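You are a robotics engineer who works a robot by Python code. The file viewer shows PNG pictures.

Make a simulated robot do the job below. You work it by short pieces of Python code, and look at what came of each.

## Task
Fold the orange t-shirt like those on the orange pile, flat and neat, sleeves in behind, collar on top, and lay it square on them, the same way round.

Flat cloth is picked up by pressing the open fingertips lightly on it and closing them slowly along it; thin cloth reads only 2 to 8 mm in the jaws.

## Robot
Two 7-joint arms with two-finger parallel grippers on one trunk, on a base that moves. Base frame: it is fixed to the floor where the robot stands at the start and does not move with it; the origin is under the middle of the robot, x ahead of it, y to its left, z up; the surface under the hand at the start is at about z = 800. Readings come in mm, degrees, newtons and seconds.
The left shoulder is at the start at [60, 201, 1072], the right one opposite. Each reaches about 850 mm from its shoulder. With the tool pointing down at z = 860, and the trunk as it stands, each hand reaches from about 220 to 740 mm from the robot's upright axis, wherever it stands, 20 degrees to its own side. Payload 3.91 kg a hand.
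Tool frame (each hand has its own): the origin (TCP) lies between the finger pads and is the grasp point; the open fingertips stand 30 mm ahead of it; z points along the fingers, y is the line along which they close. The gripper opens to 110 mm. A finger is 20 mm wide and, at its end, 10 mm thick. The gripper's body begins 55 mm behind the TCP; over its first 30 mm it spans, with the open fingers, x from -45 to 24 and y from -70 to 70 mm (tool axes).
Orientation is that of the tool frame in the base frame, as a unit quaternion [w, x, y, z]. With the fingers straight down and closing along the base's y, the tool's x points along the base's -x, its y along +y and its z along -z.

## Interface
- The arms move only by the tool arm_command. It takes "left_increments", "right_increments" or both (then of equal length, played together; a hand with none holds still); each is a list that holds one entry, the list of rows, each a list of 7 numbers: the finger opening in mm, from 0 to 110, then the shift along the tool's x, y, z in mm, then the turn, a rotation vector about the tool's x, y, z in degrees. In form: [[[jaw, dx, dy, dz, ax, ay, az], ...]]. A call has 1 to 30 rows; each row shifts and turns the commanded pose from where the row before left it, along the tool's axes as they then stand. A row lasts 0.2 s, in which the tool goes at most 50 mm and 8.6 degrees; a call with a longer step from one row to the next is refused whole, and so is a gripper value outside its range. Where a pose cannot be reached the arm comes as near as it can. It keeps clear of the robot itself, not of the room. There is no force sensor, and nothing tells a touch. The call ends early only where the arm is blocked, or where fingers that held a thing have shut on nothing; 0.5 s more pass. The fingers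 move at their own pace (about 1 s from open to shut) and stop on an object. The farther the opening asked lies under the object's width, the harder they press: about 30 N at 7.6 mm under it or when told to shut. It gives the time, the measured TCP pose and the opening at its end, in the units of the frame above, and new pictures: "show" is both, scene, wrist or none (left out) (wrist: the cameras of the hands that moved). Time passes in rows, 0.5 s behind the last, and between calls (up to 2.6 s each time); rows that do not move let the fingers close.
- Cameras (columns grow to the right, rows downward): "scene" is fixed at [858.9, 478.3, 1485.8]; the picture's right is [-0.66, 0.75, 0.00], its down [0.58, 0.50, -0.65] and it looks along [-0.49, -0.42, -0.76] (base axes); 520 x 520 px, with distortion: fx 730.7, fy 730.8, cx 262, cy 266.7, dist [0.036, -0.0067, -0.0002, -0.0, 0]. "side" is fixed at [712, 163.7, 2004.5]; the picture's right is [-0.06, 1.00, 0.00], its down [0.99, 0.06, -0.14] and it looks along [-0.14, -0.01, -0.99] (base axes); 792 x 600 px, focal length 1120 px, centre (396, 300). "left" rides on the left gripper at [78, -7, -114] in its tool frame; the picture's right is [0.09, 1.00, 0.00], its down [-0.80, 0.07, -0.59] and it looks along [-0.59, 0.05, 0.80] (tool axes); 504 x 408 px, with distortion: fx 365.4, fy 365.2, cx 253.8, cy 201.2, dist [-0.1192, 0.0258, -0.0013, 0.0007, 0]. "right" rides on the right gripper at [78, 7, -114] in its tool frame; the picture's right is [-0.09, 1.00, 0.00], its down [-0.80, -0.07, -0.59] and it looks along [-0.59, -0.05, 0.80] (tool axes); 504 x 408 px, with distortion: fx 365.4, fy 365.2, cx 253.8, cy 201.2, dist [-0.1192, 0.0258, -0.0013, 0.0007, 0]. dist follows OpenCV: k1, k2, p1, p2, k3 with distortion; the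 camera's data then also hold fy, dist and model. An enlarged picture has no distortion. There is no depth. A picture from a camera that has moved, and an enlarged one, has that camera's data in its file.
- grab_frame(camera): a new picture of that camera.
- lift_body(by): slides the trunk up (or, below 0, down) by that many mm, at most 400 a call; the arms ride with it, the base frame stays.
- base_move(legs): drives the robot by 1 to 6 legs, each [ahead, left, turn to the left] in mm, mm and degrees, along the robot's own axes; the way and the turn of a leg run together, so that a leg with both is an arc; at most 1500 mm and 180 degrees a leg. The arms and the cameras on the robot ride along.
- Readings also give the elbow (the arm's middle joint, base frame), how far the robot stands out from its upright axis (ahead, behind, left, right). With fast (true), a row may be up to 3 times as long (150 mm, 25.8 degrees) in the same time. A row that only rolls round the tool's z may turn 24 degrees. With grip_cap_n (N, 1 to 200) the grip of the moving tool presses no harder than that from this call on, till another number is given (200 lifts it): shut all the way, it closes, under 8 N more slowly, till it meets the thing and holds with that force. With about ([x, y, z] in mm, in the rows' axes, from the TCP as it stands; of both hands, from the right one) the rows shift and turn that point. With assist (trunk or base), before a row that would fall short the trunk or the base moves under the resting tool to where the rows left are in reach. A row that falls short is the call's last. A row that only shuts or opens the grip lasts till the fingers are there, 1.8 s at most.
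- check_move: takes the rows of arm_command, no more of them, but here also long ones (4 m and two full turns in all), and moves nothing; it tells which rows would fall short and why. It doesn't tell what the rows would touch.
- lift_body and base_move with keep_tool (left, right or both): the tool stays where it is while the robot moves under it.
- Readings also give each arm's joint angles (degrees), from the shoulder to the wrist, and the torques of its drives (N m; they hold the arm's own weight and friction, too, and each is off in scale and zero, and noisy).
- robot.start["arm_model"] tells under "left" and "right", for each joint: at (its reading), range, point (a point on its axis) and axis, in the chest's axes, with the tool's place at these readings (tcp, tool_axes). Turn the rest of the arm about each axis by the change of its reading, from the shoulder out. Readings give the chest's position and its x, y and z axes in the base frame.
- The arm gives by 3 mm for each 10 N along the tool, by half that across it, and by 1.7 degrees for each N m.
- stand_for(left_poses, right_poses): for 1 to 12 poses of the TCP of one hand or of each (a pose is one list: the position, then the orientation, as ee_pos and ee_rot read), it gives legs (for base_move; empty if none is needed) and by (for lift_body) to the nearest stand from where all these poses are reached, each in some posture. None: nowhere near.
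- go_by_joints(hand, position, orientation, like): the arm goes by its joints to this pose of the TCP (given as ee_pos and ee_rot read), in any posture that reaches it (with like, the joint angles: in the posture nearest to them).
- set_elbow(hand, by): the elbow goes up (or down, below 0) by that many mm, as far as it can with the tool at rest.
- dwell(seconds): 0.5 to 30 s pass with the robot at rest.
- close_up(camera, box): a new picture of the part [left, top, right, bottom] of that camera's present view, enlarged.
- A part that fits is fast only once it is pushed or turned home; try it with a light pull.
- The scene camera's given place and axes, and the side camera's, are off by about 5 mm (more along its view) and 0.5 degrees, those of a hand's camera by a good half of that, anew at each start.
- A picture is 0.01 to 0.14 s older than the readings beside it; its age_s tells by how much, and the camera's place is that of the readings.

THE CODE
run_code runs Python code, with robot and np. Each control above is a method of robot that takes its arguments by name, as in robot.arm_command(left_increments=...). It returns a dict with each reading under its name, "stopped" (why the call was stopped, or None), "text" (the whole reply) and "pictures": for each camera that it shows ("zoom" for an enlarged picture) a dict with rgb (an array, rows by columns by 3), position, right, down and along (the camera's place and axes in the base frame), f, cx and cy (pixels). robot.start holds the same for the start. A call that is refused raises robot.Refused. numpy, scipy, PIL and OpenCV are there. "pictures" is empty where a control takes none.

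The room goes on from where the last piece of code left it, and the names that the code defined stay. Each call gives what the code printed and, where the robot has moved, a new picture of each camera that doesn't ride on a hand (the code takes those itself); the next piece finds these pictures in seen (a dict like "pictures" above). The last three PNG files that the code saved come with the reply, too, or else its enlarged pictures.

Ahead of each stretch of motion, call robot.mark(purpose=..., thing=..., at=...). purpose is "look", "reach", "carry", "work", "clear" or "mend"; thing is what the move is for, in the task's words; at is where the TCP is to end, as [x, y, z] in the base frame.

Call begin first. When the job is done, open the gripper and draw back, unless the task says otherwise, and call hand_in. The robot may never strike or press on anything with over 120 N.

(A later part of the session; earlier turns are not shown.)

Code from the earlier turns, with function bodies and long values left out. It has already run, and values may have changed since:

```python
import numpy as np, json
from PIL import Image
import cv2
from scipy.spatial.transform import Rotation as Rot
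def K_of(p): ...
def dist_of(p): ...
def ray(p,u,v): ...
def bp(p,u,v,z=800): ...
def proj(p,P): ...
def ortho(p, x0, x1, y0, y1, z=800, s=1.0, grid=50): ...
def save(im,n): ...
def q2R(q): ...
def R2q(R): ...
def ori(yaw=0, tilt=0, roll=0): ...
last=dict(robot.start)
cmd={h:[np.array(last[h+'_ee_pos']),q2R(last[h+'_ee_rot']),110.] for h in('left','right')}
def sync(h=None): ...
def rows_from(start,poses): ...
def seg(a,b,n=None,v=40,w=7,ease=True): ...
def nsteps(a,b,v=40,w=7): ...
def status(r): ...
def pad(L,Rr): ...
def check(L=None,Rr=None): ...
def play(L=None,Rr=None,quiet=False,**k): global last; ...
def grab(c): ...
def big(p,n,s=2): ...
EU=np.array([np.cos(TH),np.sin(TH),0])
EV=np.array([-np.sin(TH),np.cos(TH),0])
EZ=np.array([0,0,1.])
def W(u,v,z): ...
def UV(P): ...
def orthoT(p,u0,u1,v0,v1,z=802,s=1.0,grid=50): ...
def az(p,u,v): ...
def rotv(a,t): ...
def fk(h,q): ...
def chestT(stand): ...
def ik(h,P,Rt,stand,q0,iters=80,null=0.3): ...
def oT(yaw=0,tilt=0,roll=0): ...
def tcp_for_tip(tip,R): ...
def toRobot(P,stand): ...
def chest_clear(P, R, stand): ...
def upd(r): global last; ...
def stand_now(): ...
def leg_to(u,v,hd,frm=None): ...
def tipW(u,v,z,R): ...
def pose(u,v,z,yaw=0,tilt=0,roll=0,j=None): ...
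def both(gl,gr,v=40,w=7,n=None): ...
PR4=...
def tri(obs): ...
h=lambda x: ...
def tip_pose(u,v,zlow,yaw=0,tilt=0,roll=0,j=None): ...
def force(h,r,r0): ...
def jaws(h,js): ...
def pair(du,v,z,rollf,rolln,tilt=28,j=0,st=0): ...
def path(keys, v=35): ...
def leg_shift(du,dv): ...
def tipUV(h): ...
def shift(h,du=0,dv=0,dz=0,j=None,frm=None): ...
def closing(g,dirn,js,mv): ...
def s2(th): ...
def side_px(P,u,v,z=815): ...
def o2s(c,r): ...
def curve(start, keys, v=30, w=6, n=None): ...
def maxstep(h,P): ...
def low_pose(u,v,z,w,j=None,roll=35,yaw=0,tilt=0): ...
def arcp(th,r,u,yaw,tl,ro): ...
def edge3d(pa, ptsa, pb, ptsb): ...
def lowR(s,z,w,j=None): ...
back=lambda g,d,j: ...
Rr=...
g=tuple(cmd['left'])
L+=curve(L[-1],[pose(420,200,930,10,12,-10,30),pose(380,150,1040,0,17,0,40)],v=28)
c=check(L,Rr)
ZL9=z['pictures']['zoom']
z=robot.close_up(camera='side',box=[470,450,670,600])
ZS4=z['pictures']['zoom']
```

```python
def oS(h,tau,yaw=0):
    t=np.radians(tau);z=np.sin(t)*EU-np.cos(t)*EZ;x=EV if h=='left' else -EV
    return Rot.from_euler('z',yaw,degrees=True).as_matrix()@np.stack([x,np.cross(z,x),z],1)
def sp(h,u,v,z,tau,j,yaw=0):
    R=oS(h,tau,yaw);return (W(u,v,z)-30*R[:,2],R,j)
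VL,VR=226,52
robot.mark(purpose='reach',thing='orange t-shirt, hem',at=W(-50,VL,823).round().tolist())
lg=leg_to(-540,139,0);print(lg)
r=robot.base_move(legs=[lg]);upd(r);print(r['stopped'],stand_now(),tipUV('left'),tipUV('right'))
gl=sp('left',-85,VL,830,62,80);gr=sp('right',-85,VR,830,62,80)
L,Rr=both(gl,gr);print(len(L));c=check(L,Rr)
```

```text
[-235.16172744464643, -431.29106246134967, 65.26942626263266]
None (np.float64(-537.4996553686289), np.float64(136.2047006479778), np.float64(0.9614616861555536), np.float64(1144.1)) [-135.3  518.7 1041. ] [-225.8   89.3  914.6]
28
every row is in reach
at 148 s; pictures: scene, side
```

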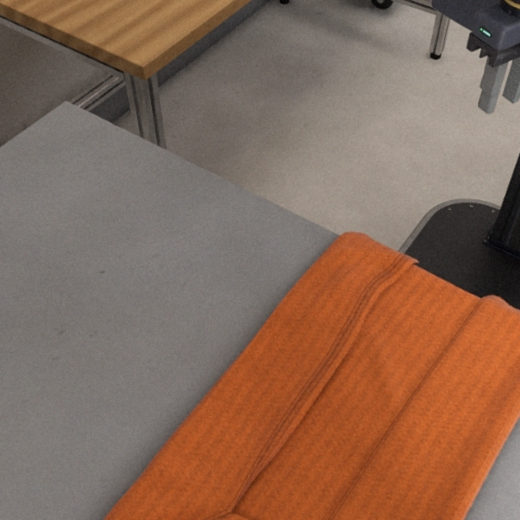

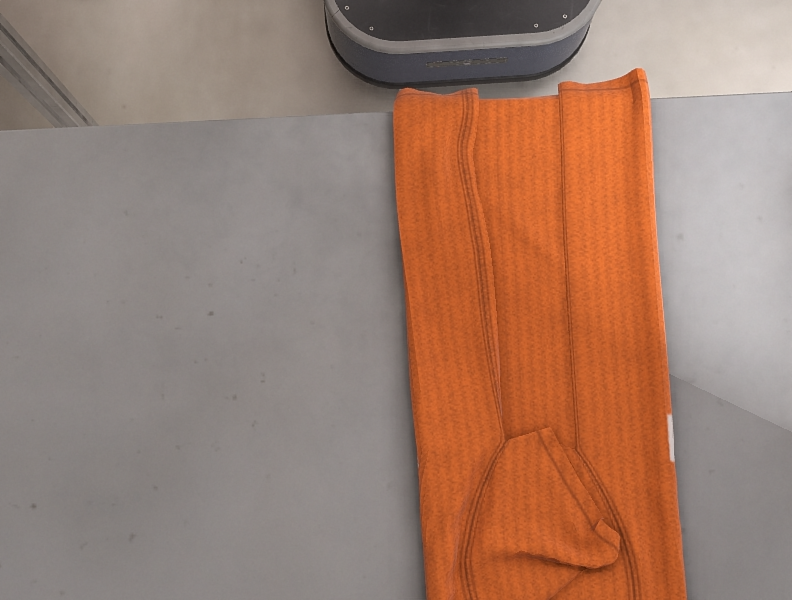

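```python
L=curve(cmd['left'],[sp('left',-100,VL+15,835,58,80,yaw=4),sp('left',-62,VL,802,62,80)],v=38,w=7.2)
Rr=curve(cmd['right'],[sp('right',-100,VR,835,58,80,yaw=-4),sp('right',-62,VR,802,62,80)],n=len(L))
print(len(L),maxstep('left',L),maxstep('right',Rr));c=check(L,Rr)
if 'every row is in reach' in c['text']:
    r=play(L,Rr)
    PL19=grab('left');PR19=grab('right');big(PL19,'l.png');big(PR19,'r.png')
```

```text
26 (np.float64(27.2), np.float64(7.0)) (np.float64(12.2), np.float64(3.1))
every row is in reach
t 155.4 stopped None robot [-206.4, 223.6, 7.0] chest [-201.4, 221.6, 1144.0]
  left [233.8, 359.4, 816.1] err [0.6 0.5 0. ] ang 0.1 w 80.0 q [-20.1, 86.1, -9.2, 118.7, -158.9, 82.3, 86.8] elb [157.0, 368.0, 1206.0]
  right [252.6, 187.4, 816.3] err [0.3 1.4 0.2] ang 0.3 w 79.7 q [-37.0, 90.8, -21.9, 119.3, -151.3, 74.2, 105.4] elb [125.0, 254.0, 1209.0]
at 155 s; pictures: scene, side, l.png, r.png
```

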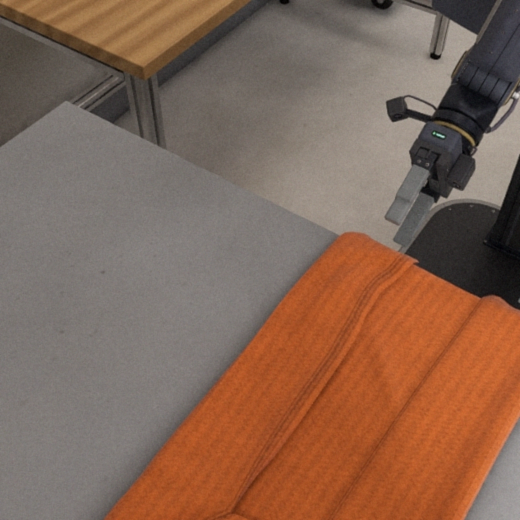

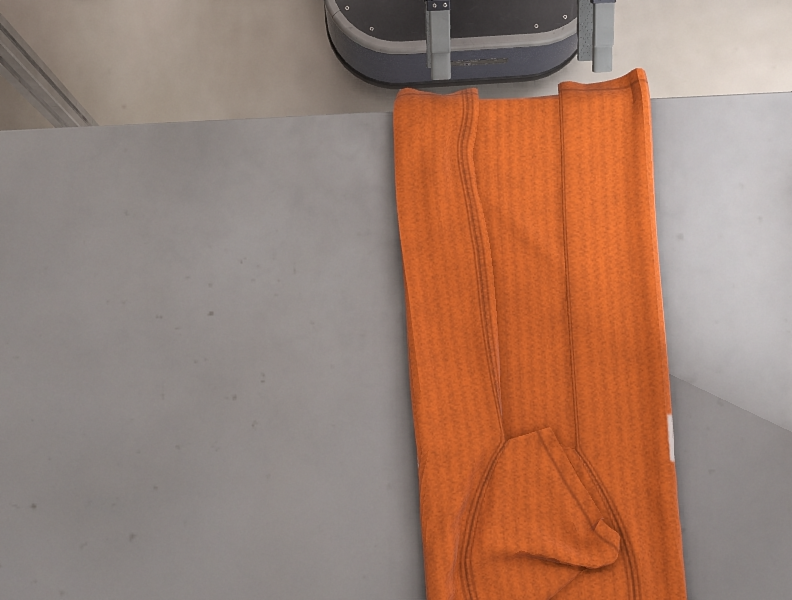

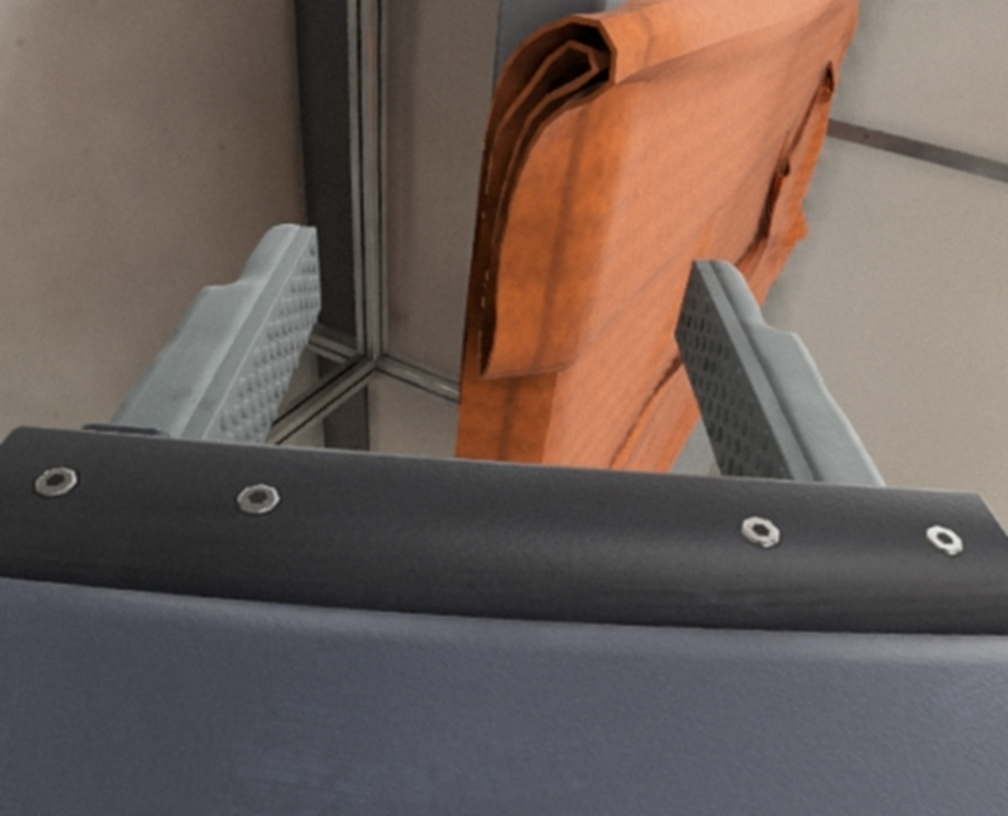

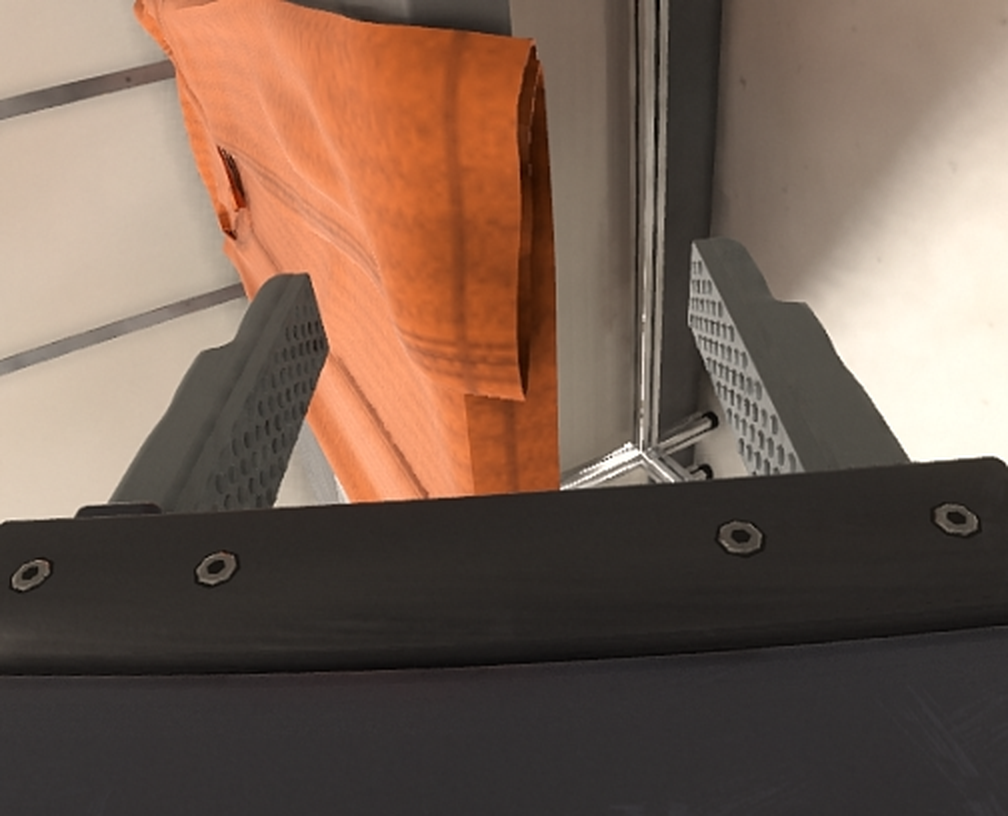

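```python
def on_u(p,c,r_,u):
    d=ray(p,c,r_);o=np.array(p['position'],float);t=(u-UV(o)[0])/(d@EU);return UV(o+t*d).round(1)
for nm,p,pts in [('L',PL19,[(492,110),(480,190),(470,280),(462,370),(457,450)]),('R',PR19,[(544,90),(551,180),(555,280),(557,380),(559,480)])]:
    for a in pts: print(nm,a,[on_u(p,h(a[0]),h(a[1]),u) for u in(-28,-34,-40)])
print('table lower edge',[on_u(PL19,h(497),h(30),u) for u in(-20,-23,-26)],[on_u(PR19,h(509),h(10),u) for u in(-20,-23,-26)])
Pd20=grab('side')
print('flap corner L',tri([(PL19,h(481),h(376)),(Pd20,559,83)]),'R',tri([(PR19,h(524),h(400)),(Pd20,478,89)]))
print('edge',[UV(bp(PR4,h(a),h(b),z=800)).round(1) for a,b in[(300,60),(500,32),(700,14)]])
def tdraw(p,pts,name):
    im=np.array(Image.fromarray(p['rgb']).resize((1008,816),Image.LANCZOS))
    for P,col in pts:
        q=proj(p,P)[0]*2+.5;cv2.circle(im,(int(q[0]),int(q[1])),3,col,-1)
    save(im,name)
for p,v0,nm in[(PL19,VL,'l.png'),(PR19,VR,'r.png')]:
    tdraw(p,[(W(-23,v,z),(0,255,0)) for v in range(-100,400,15) for z in(800,775)]+[(W(u,v0,z),(0,0,255)) for u in(-30,-40,-50) for z in(770,780,790,800,810)],nm)
```

```text
L (492, 110) [array([-28. , 258.7, 777. ]), array([-34. , 260.5, 780.2]), array([-40. , 262.2, 783.4])]
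L (480, 190) [array([-28. , 237.7, 775.3]), array([-34. , 240.2, 778.5]), array([-40. , 242.7, 781.8])]
L (470, 280) [array([-28. , 211. , 774.1]), array([-34. , 214.5, 777.4]), array([-40. , 218. , 780.6])]
L (462, 370) [array([-28. , 180. , 773.3]), array([-34. , 184.6, 776.6]), array([-40. , 189.3, 779.9])]
L (457, 450) [array([-28. , 147.8, 773.2]), array([-34. , 153.6, 776.5]), array([-40. , 159.4, 779.9])]
R (544, 90) [array([-28. ,  18.1, 770.9]), array([-34. ,  16.5, 774.4]), array([-40. ,  14.9, 777.8])]
R (551, 180) [array([-28. ,  41.2, 770.5]), array([-34. ,  38.8, 773.9]), array([-40. ,  36.3, 777.4])]
R (555, 280) [array([-28. ,  70.4, 771. ]), array([-34. ,  66.8, 774.4]), array([-40. ,  63.3, 777.9])]
R (557, 380) [array([-28. , 104.5, 772.3]), array([-34. ,  99.7, 775.7]), array([-40. ,  94.9, 779.1])]
R (559, 480) [array([-28. , 145.7, 773.7]), array([-34. , 139.4, 777.1]), array([-40. , 133.1, 780.4])]
table lower edge [array([-20. , 275.9, 772.5]), array([-23. , 276.4, 774. ]), array([-26. , 277. , 775.6])] [array([-2.000e+01, -3.000e-01,  7.746e+02]), array([-2.300e+01, -7.000e-01,  7.762e+02]), array([-26. ,  -1.2, 777.8])]
flap corner L (array([-44.3, 188.1, 787.4]), [3.9, 3.9]) R (array([-43.3,  93.5, 791.8]), [0.9, 0.9])
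edge [array([ -22. , -188.8,  800. ]), array([ -23.5, -138.3,  800. ]), array([-24.2, -89.4, 800. ])]
at 155 s; pictures: l.png, r.png
```

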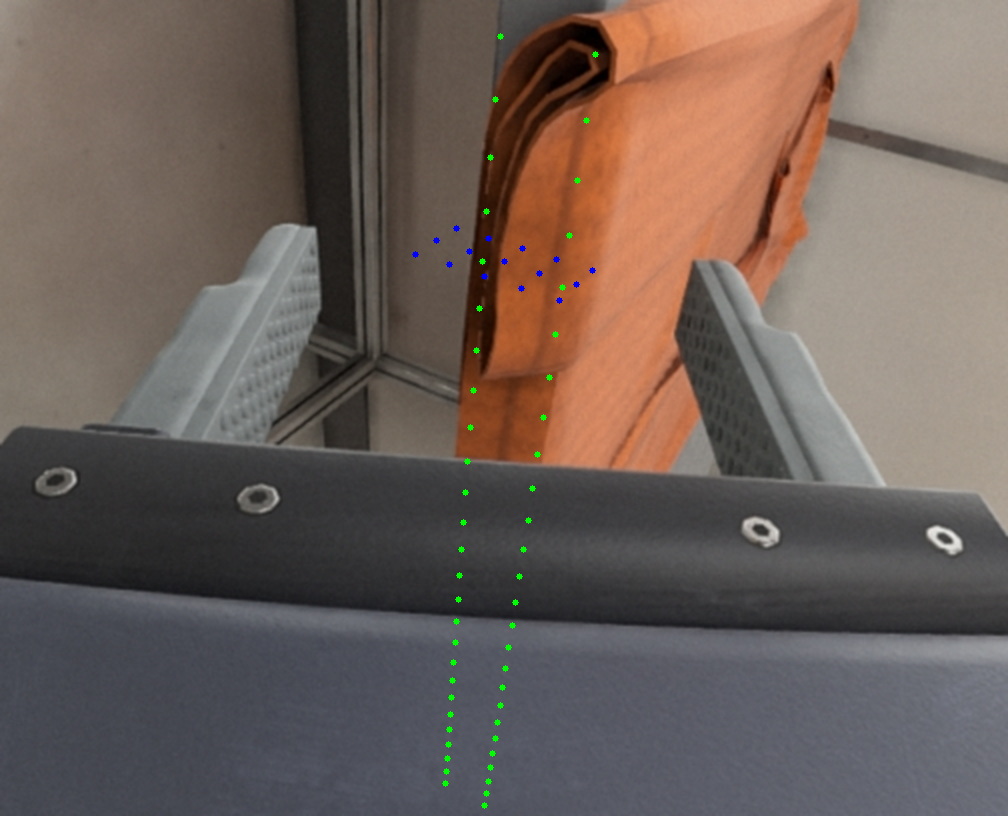

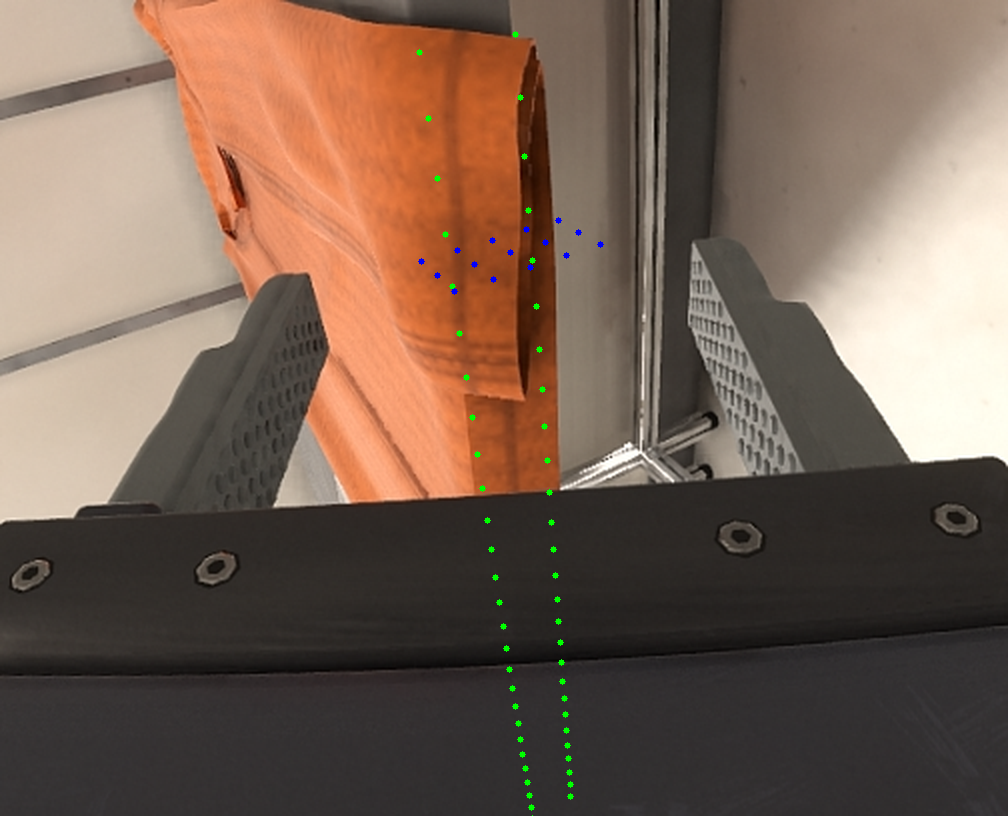

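```python
VL,VR=232,45
def lowS(h,u,z,w,j=None,tau=62):
    t=np.radians(tau);return sp(h,u+w/2*np.cos(t),VL if h=='left' else VR,z+w/2*np.sin(t),tau,w if j is None else j)
def scoop(h):
    P=curve(cmd[h],[lowS(h,-50,760,72),lowS(h,-26.5,761,72)],v=[14,9])
    return P+[lowS(h,u,z,72) for u,z in[(-26,766),(-26.5,770),(-28.5,774),(-31.5,778),(-34.5,782.5),(-36.5,787),(-37.5,792),(-37.5,796)]]
L=scoop('left');Rr=scoop('right');c=check(L,Rr)
if 'every row is in reach' in c['text']:
    robot.mark(purpose='reach',thing='orange t-shirt, hem',at=L[-1][0].round().tolist())
    r=play(L,Rr)
    z=robot.close_up(camera='left',box=[110,0,370,220]);big(z['pictures']['zoom'],'l.png');z=robot.close_up(camera='right',box=[140,0,400,220]);big(z['pictures']['zoom'],'r.png')
```

```text
every row is in reach
t 158.7 stopped None robot [-206.4, 223.6, 7.0] chest [-201.3, 221.6, 1144.1]
  left [274.0, 369.6, 841.2] err [ 0.3  0.2 -0.7] ang 0.2 w 71.9 q [-19.5, 79.0, -10.6, 116.7, -160.7, 73.7, 84.2] elb [151.0, 386.0, 1243.0]
  right [293.8, 184.7, 841.2] err [-0.5  1.1 -0.7] ang 0.2 w 71.8 q [-35.7, 84.6, -25.8, 117.5, -156.0, 67.6, 103.9] elb [130.0, 235.0, 1242.0]
at 159 s; pictures: scene, side, l.png, r.png
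```

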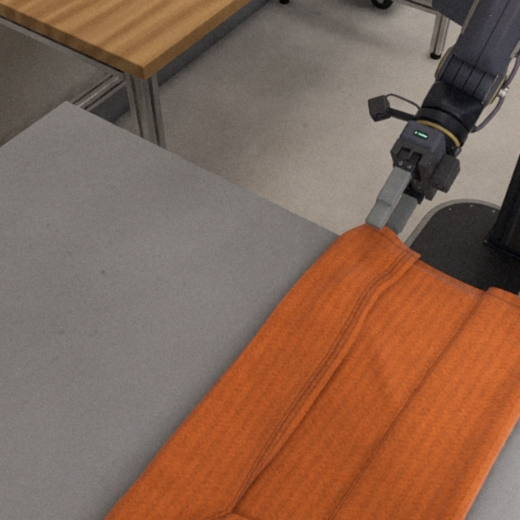

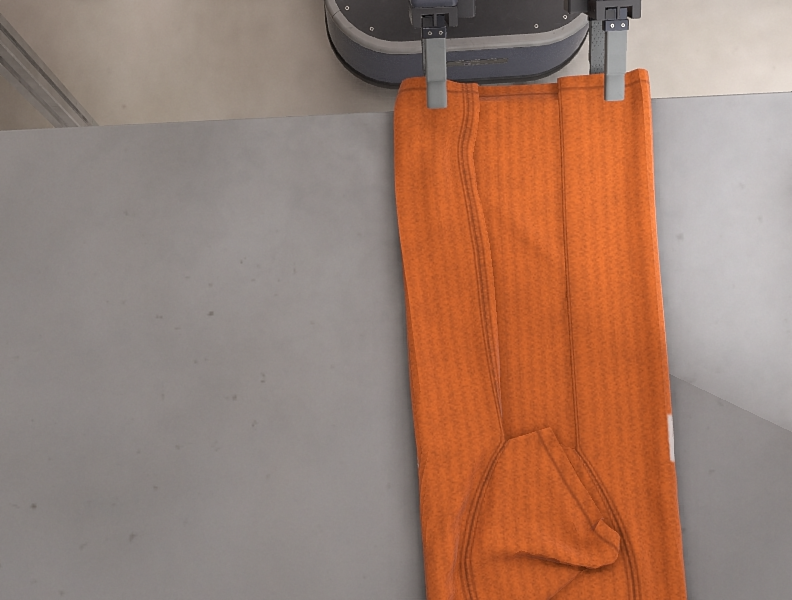

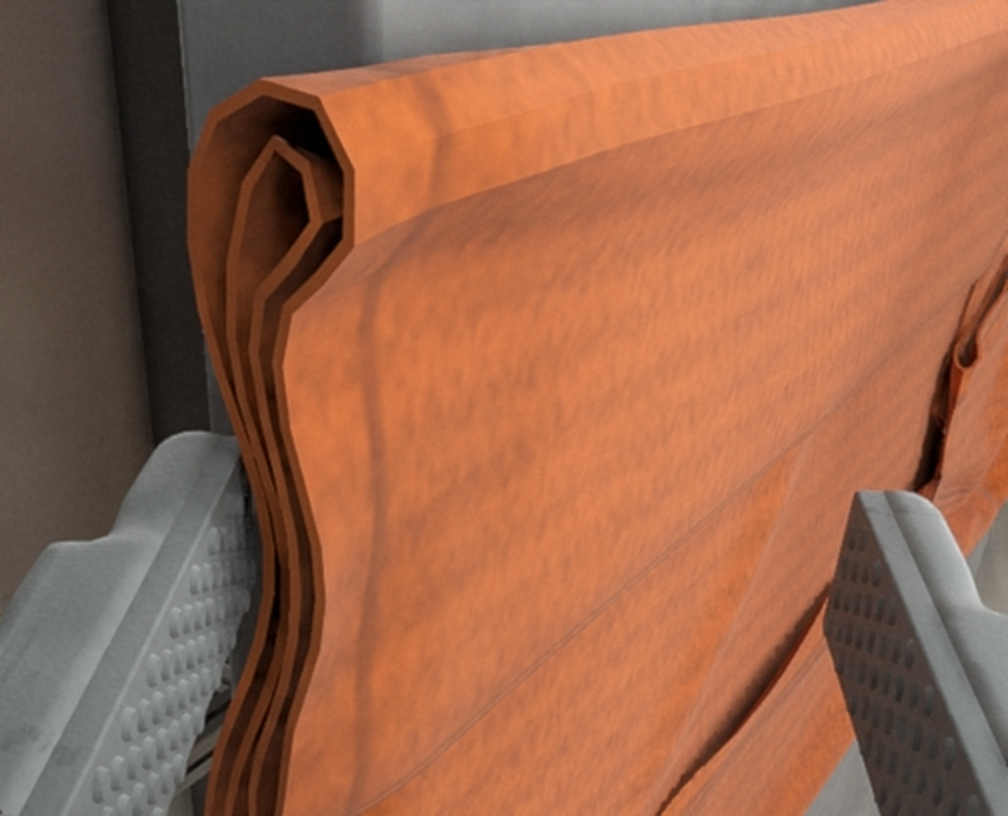

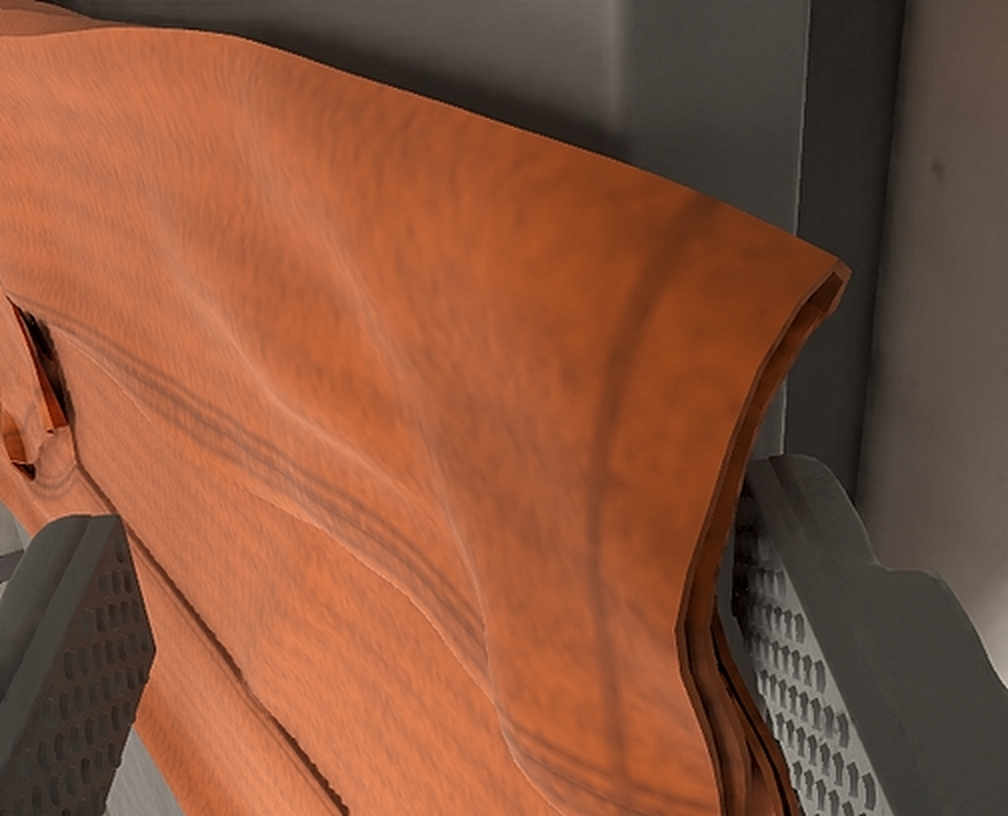

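```python
def grip(h):
    P=[lowS(h,-33,798,72,64),lowS(h,-28.5,800.5,64,54),lowS(h,-26,802,54,44)]
    for w,j in[(44,34),(34,24),(24,14),(14,0),(7,0),(5.5,0),(5.3,0)]: P.append(lowS(h,-26,802.5,w,j))
    return P
r=play(grip('left'),grip('right'));print(tipUV('left'),tipUV('right'))
z=robot.close_up(camera='left',box=[110,0,370,220]);big(z['pictures']['zoom'],'l.png');z=robot.close_up(camera='right',box=[140,0,400,220]);big(z['pictures']['zoom'],'r.png')
```

```text
t 160.9 stopped None robot [-206.4, 223.6, 7.0] chest [-201.5, 221.6, 1143.3]
  left [270.2, 369.2, 819.2] err [0.6 0.2 0.3] ang 0.2 w 5.7 q [-18.3, 82.8, -10.6, 114.4, -161.3, 75.3, 84.8] elb [157.0, 384.0, 1219.0]
  right [290.3, 184.8, 819.8] err [0.2 1.7 0.9] ang 0.2 w 7.3 q [-34.8, 88.4, -25.3, 115.3, -155.2, 69.1, 104.6] elb [134.0, 240.0, 1218.9]
[-24.8 232.  804.8] [-24.8  45.  804.8]
at 161 s; pictures: scene, side, l.png, r.png
```

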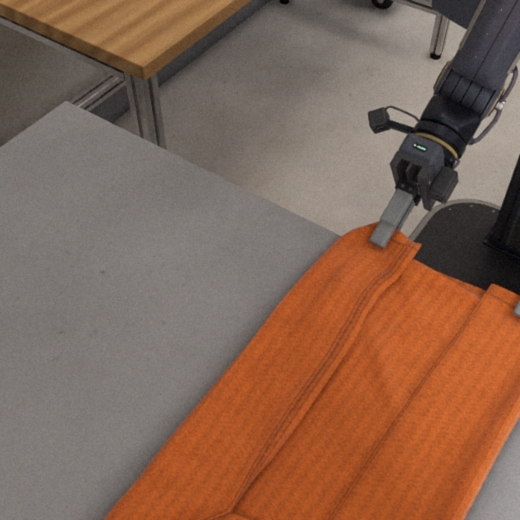

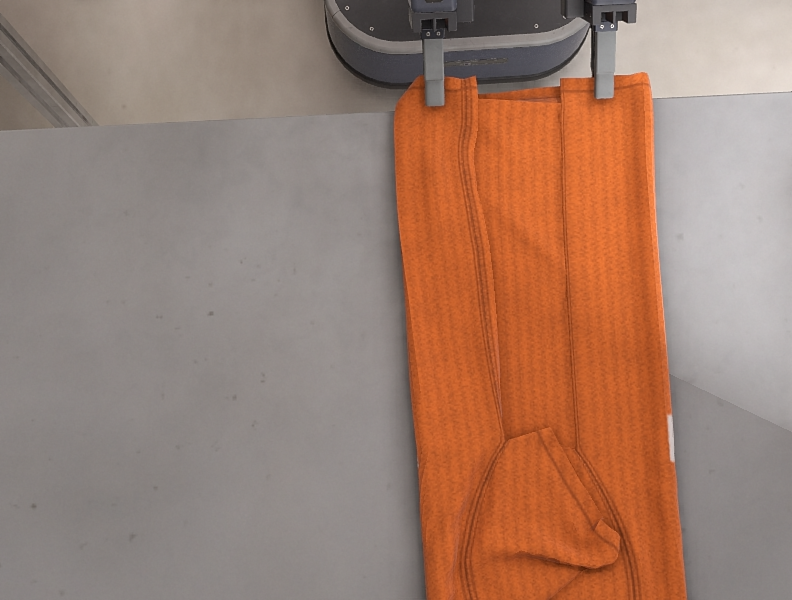

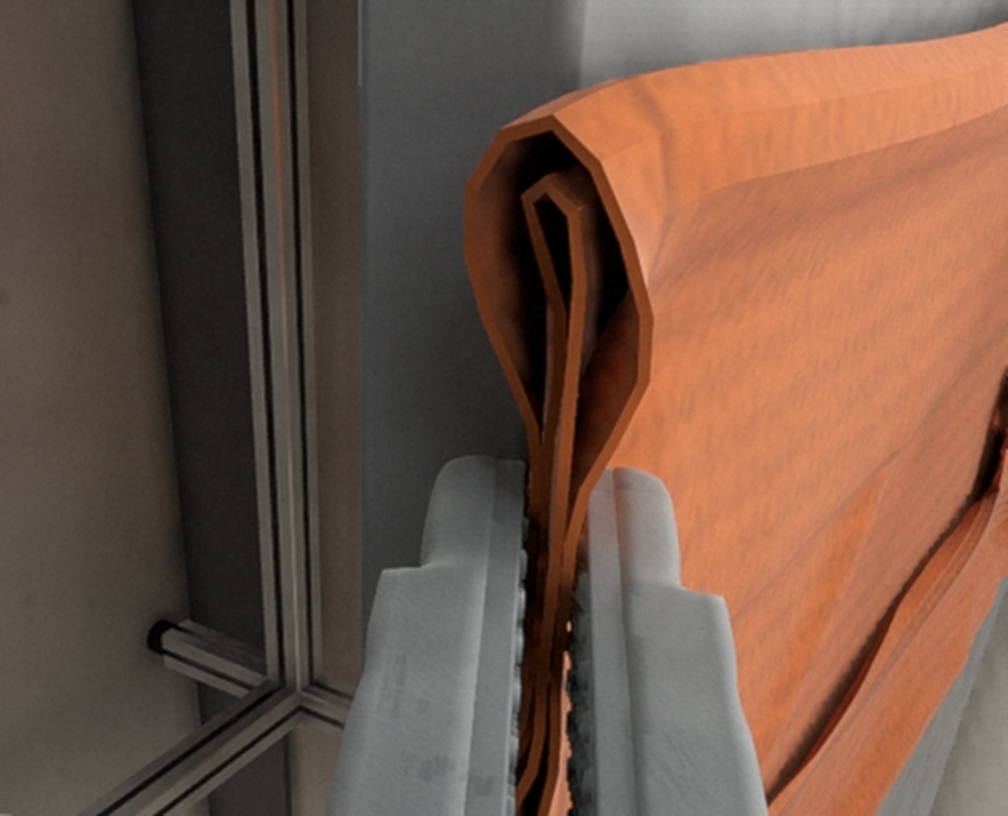

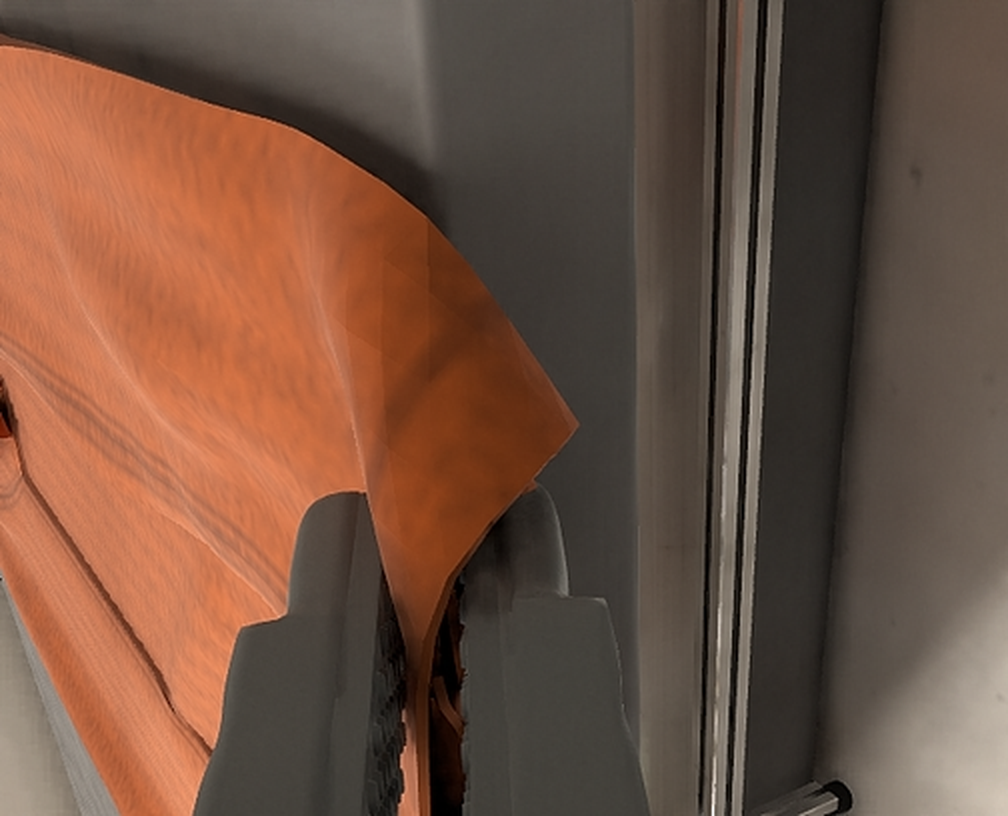

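```python
def hp(h,u,z,tau,j=0,dv=0): return sp(h,u,(VL if h=='left' else VR)+dv,z,tau,j)
def hcurve(keys,v=30,frm=None):
    out=[]
    for h in('left','right'):
        out.append(curve(frm[h] if frm else cmd[h],[hp(h,*k) for k in keys],v=v,n=len(out[0]) if out else None))
    return out
LA,RA=hcurve([(-22,822,61),(5,858,58),(45,897,55)],v=18)
LB,RB=hcurve([(160,1005,50,0,1),(268,1103,47,0,1)],v=30,frm={'left':LA[-1],'right':RA[-1]})
c=check(LA+LB,RA+RB)
if 'every row is in reach' in c['text']:
    robot.mark(purpose='work',thing='orange t-shirt: fold the hem up to the shoulders',at=W(563,VL,856).round().tolist())
    r=play(LA,RA)
    big(grab('left'),'l.png');z=robot.close_up(camera='right',box=[120,0,400,230]);big(z['pictures']['zoom'],'r.png')
    z=robot.close_up(camera='side',box=[370,60,680,280]);save(z['pictures']['zoom']['rgb'],'a.png')
```

```text
left hand would fall short: row 18 (row 18: the arm would meet the other arm; short by 18.0 mm and 0.0 degrees; another posture of the arm reaches the last pose; with assist the robot looks for a place from which the rows are in reach)
at 161 s; pictures: scene, side
```

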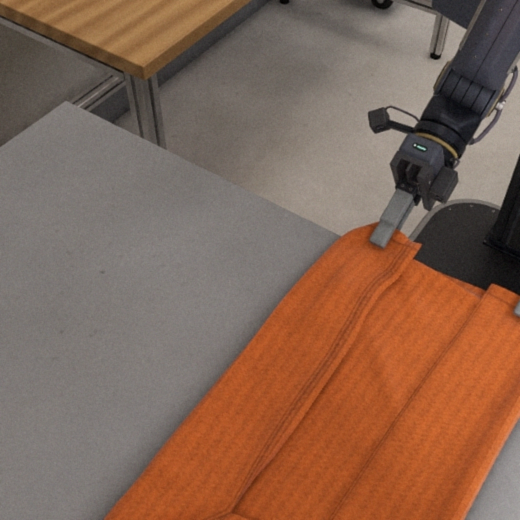

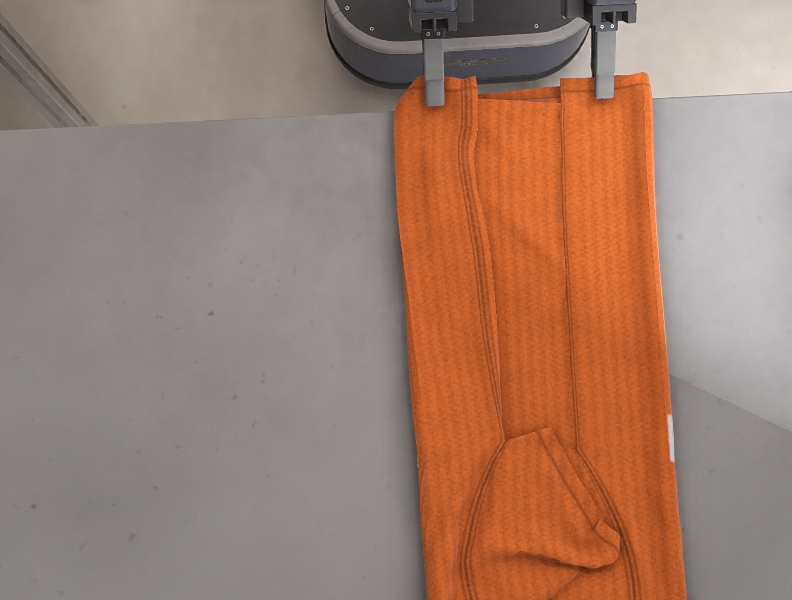

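```python
def elbow_circle(h):
    q=last[h+'_joint angles'];c,Rc=chestT(stand_now());p,R,pts,_=fk(h,q);P=(Rc@pts.T).T+c
    S,E_,Wr=P[1],P[3],P[5];a=(Wr-S)/np.linalg.norm(Wr-S);C=S+a*((E_-S)@a)
    print(h,'S',UV(S).round(),'E',UV(E_).round(),'W',UV(Wr).round())
    for ang in range(-60,61,15): print('  ',ang,UV(C+rotv(a,np.radians(ang))@(E_-C)).round())
elbow_circle('left');elbow_circle('right')
```

```text
left S [-480.  339. 1144.] E [-161.  259. 1220.] W [-232.  232.  917.]
   -60 [-186.  493. 1082.]
   -45 [-161.  448. 1131.]
   -30 [-148.  391. 1172.]
   -15 [-148.  327. 1203.]
   0 [-161.  259. 1220.]
   15 [-186.  193. 1224.]
   30 [-222.  133. 1213.]
   45 [-266.   82. 1189.]
   60 [-314.   45. 1153.]
right S [-474.  -64. 1144.] E [-200.  118. 1219.] W [-233.   46.  917.]
   -60 [-391.  258. 1083.]
   -45 [-340.  246. 1131.]
   -30 [-289.  218. 1172.]
   -15 [-241.  174. 1202.]
   0 [-200.  118. 1219.]
   15 [-168.   55. 1222.]
   30 [-147.  -13. 1212.]
   45 [-139.  -80. 1187.]
   60 [-145. -141. 1151.]
at 161 s; pictures: none, as the robot has not moved
```

```python
robot.mark(purpose='work',thing='orange t-shirt: fold the hem up to the shoulders',at=W(563,VL,856).round().tolist())
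keep={k:list(v) for k,v in cmd.items()}
r=robot.set_elbow(hand='left',by=-40);last=r;status(r);print(UV(r['left_elbow']).round(),r['text'][-200:])
c=check(LA+LB,RA+RB)
if 'every row is in reach' in c['text']:
    r=play(LA,RA)
    big(grab('left'),'l.png');z=robot.close_up(camera='right',box=[120,0,400,230]);big(z['pictures']['zoom'],'r.png')
    z=robot.close_up(camera='side',box=[370,60,680,280]);save(z['pictures']['zoom']['rgb'],'a.png')
```

```text
t 161.8 stopped None robot [-206.4, 223.6, 7.0] chest [-201.6, 221.6, 1145.5]
  left [269.8, 369.5, 818.9] err [ 0.2  0.5 -0. ] ang 0.2 w 5.7 q [-13.1, 82.6, -6.3, 114.2, -163.2, 77.2, 79.5] elb [161.0, 412.9, 1213.0]
  right [290.2, 184.7, 819.7] err [0.1 1.6 0.8] ang 0.2 w 7.3 q [-34.6, 88.8, -25.2, 114.9, -155.2, 69.2, 104.6] elb [135.0, 240.0, 1218.0]
[-154.  288. 1213.] heading: [-206.4, 223.6, 7.0]
stands out: [520.0, 290.0, 290.0, 300.0]
chest position: [-201.6, 221.6, 1145.5]
chest axes: [[0.9921, 0.1252, -0.002], [-0.1252, 0.9921, -0.0002], [0.0019, 0.0004, 1.0]]
every row is in reach
t 164.7 stopped None robot [-206.4, 223.6, 7.0] chest [-201.2, 221.7, 1143.6]
  left [340.8, 377.7, 912.9] err [-0.   0.9 -1.3] ang 0.2 w 5.2 q [-16.2, 60.9, -5.6, 111.7, -154.6, 48.2, 67.3] elb [114.0, 443.0, 1327.0]
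  right [360.9, 191.8, 914.2] err [-0.5  0.8 -0. ] ang 0.3 w 7.2 q [-37.2, 66.9, -31.4, 112.9, -162.0, 41.1, 97.4] elb [110.0, 190.0, 1333.0]
at 165 s; pictures: scene, side, l.png, r.png, a.png
```

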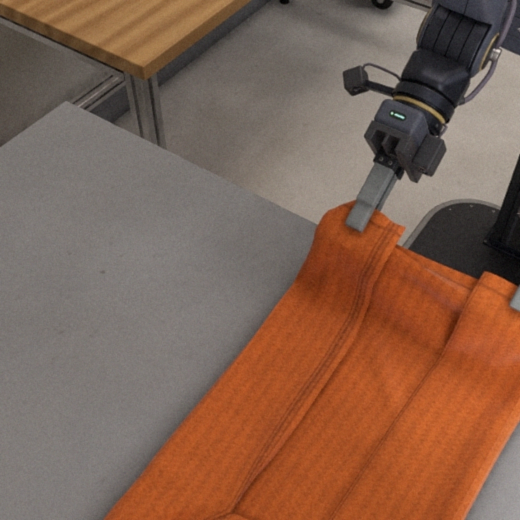

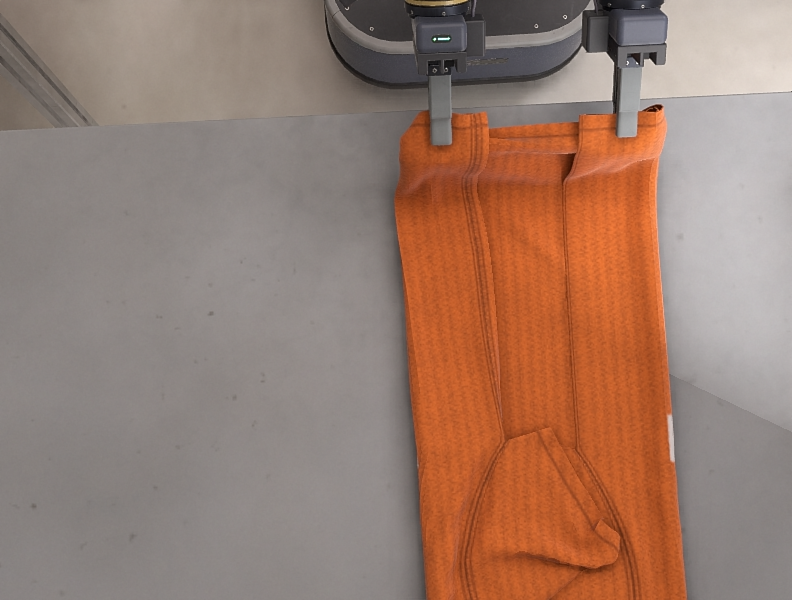

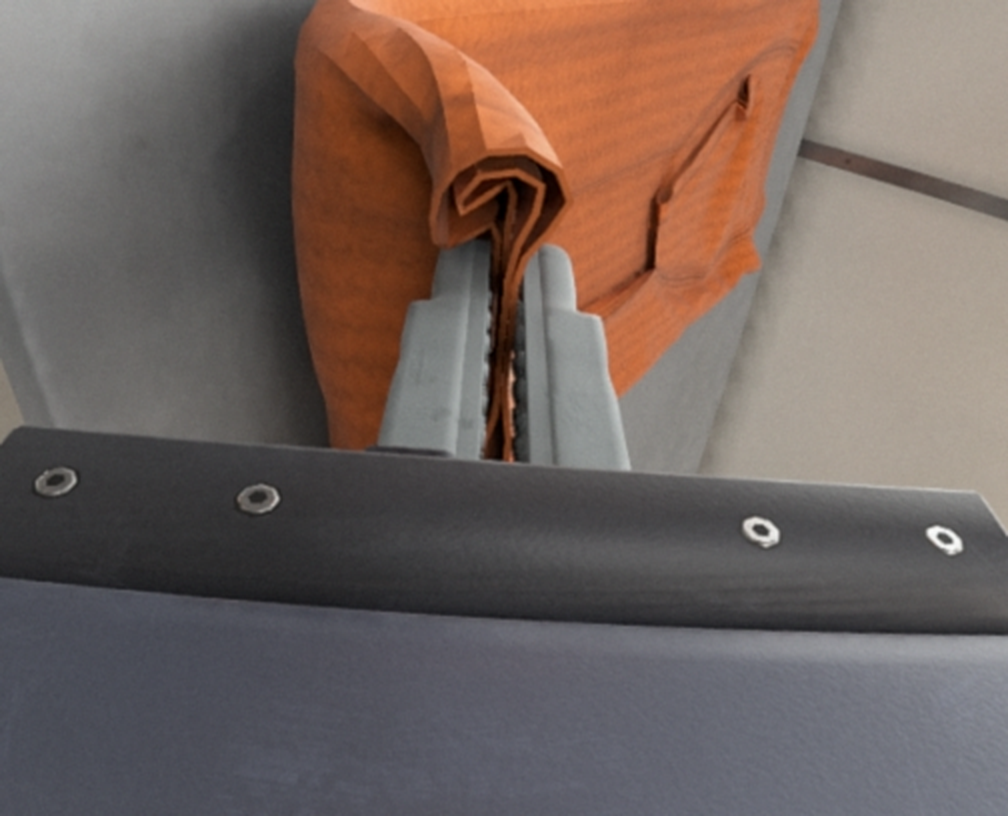

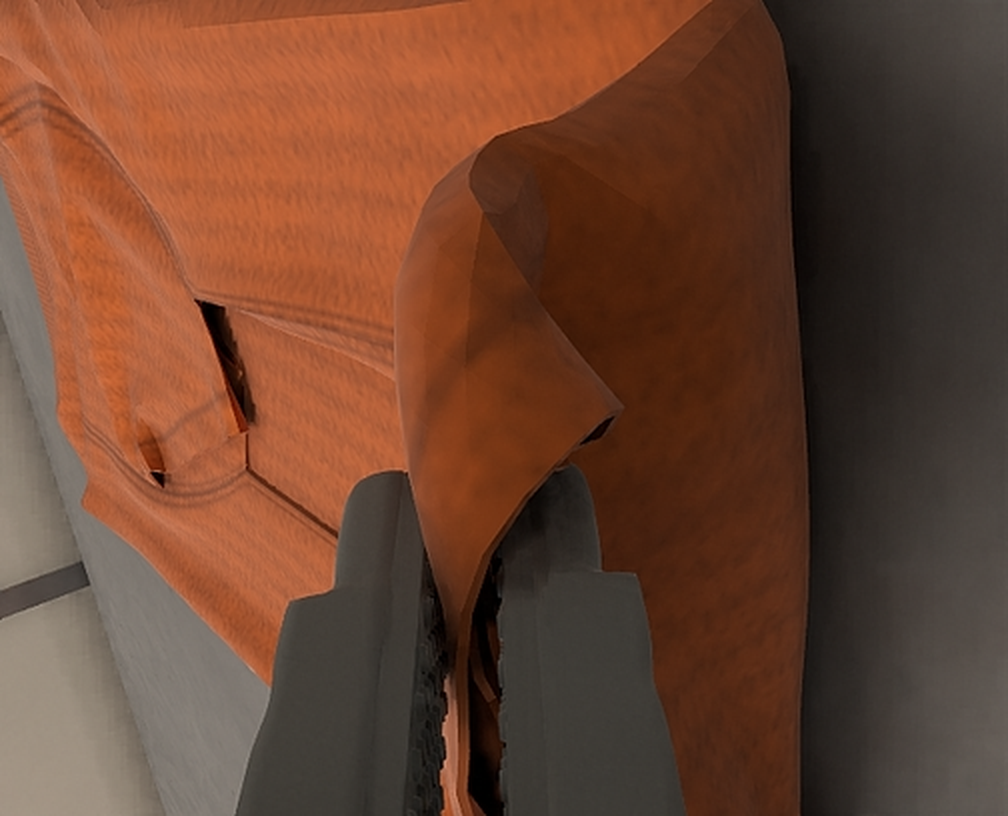

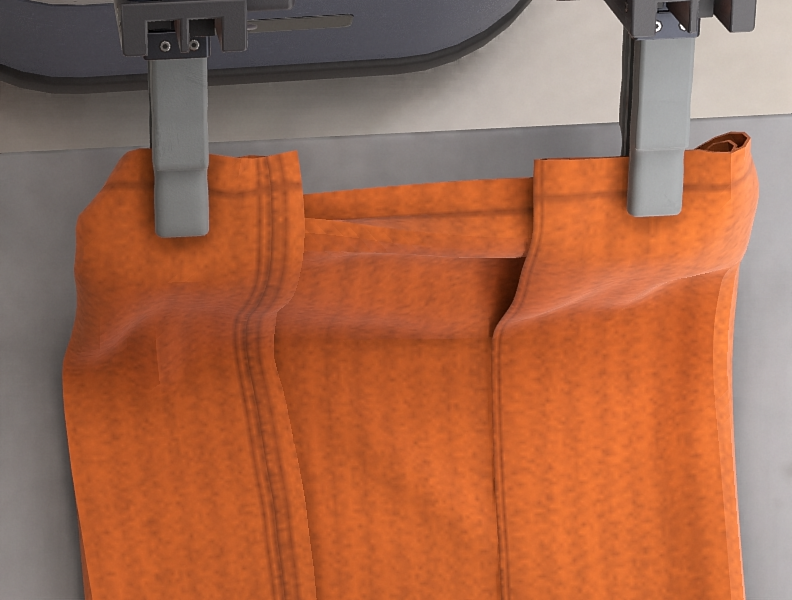

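```python
LB,RB=hcurve([(160,1005,50,0,1),(266,1101,47,0,1)],v=30)
c=check(LB,RB)
if 'every row is in reach' in c['text']:
    r=play(LB,RB)
    if not r['stopped']:
        save(orthoT(grab('side'),150,560,-100,350,z=812,s=2),'a.png')
        keep={k:list(v) for k,v in cmd.items()}
        r=robot.base_move(legs=[leg_to(-110,138,stand_now()[2])],keep_tool='both');upd(r);status(r);print(stand_now(),tipUV('left'),tipUV('right'))
        big(grab('left'),'l.png');big(grab('right'),'r.png')
```

```text
every row is in reach
t 168.9 stopped None robot [-206.4, 223.6, 7.0] chest [-200.3, 221.8, 1143.4]
  left [563.2, 403.3, 1121.0] err [ 0.2  0.9 -0.5] ang 0.3 w 5.2 q [-9.1, 60.3, 13.8, 48.4, -59.5, 38.6, -51.2] elb [117.0, 478.0, 1317.0]
  right [584.0, 217.1, 1121.1] err [ 0.5  0.6 -0.4] ang 0.3 w 6.8 q [-34.6, 69.7, -61.2, 50.4, -138.4, -33.3, 82.5] elb [124.0, 189.0, 1315.0]
t 176.5 stopped None robot [125.9, 258.7, 6.9] chest [125.9, 257.6, 1144.0]
  left [560.7, 400.0, 1121.2] err [0. 0. 0.] ang 0.0 w 5.2 q [-31.7, 16.2, -0.8, 127.7, -93.9, 34.2, 13.3] elb [232.0, 538.0, 1466.0]
  right [581.0, 213.7, 1121.4] err [0. 0. 0.] ang 0.0 w 6.8 q [-90.9, 40.6, -77.1, 128.1, -132.9, -4.0, 68.0] elb [191.0, 182.0, 1461.0]
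(np.float64(-206.3049885557423), np.float64(137.0664864108475), np.float64(0.6501829616430159), np.float64(1144.0)) [ 263.5  230.6 1100.8] [ 263.1   43.3 1100.8]
at 177 s; pictures: scene, side, a.png, l.png, r.png
```

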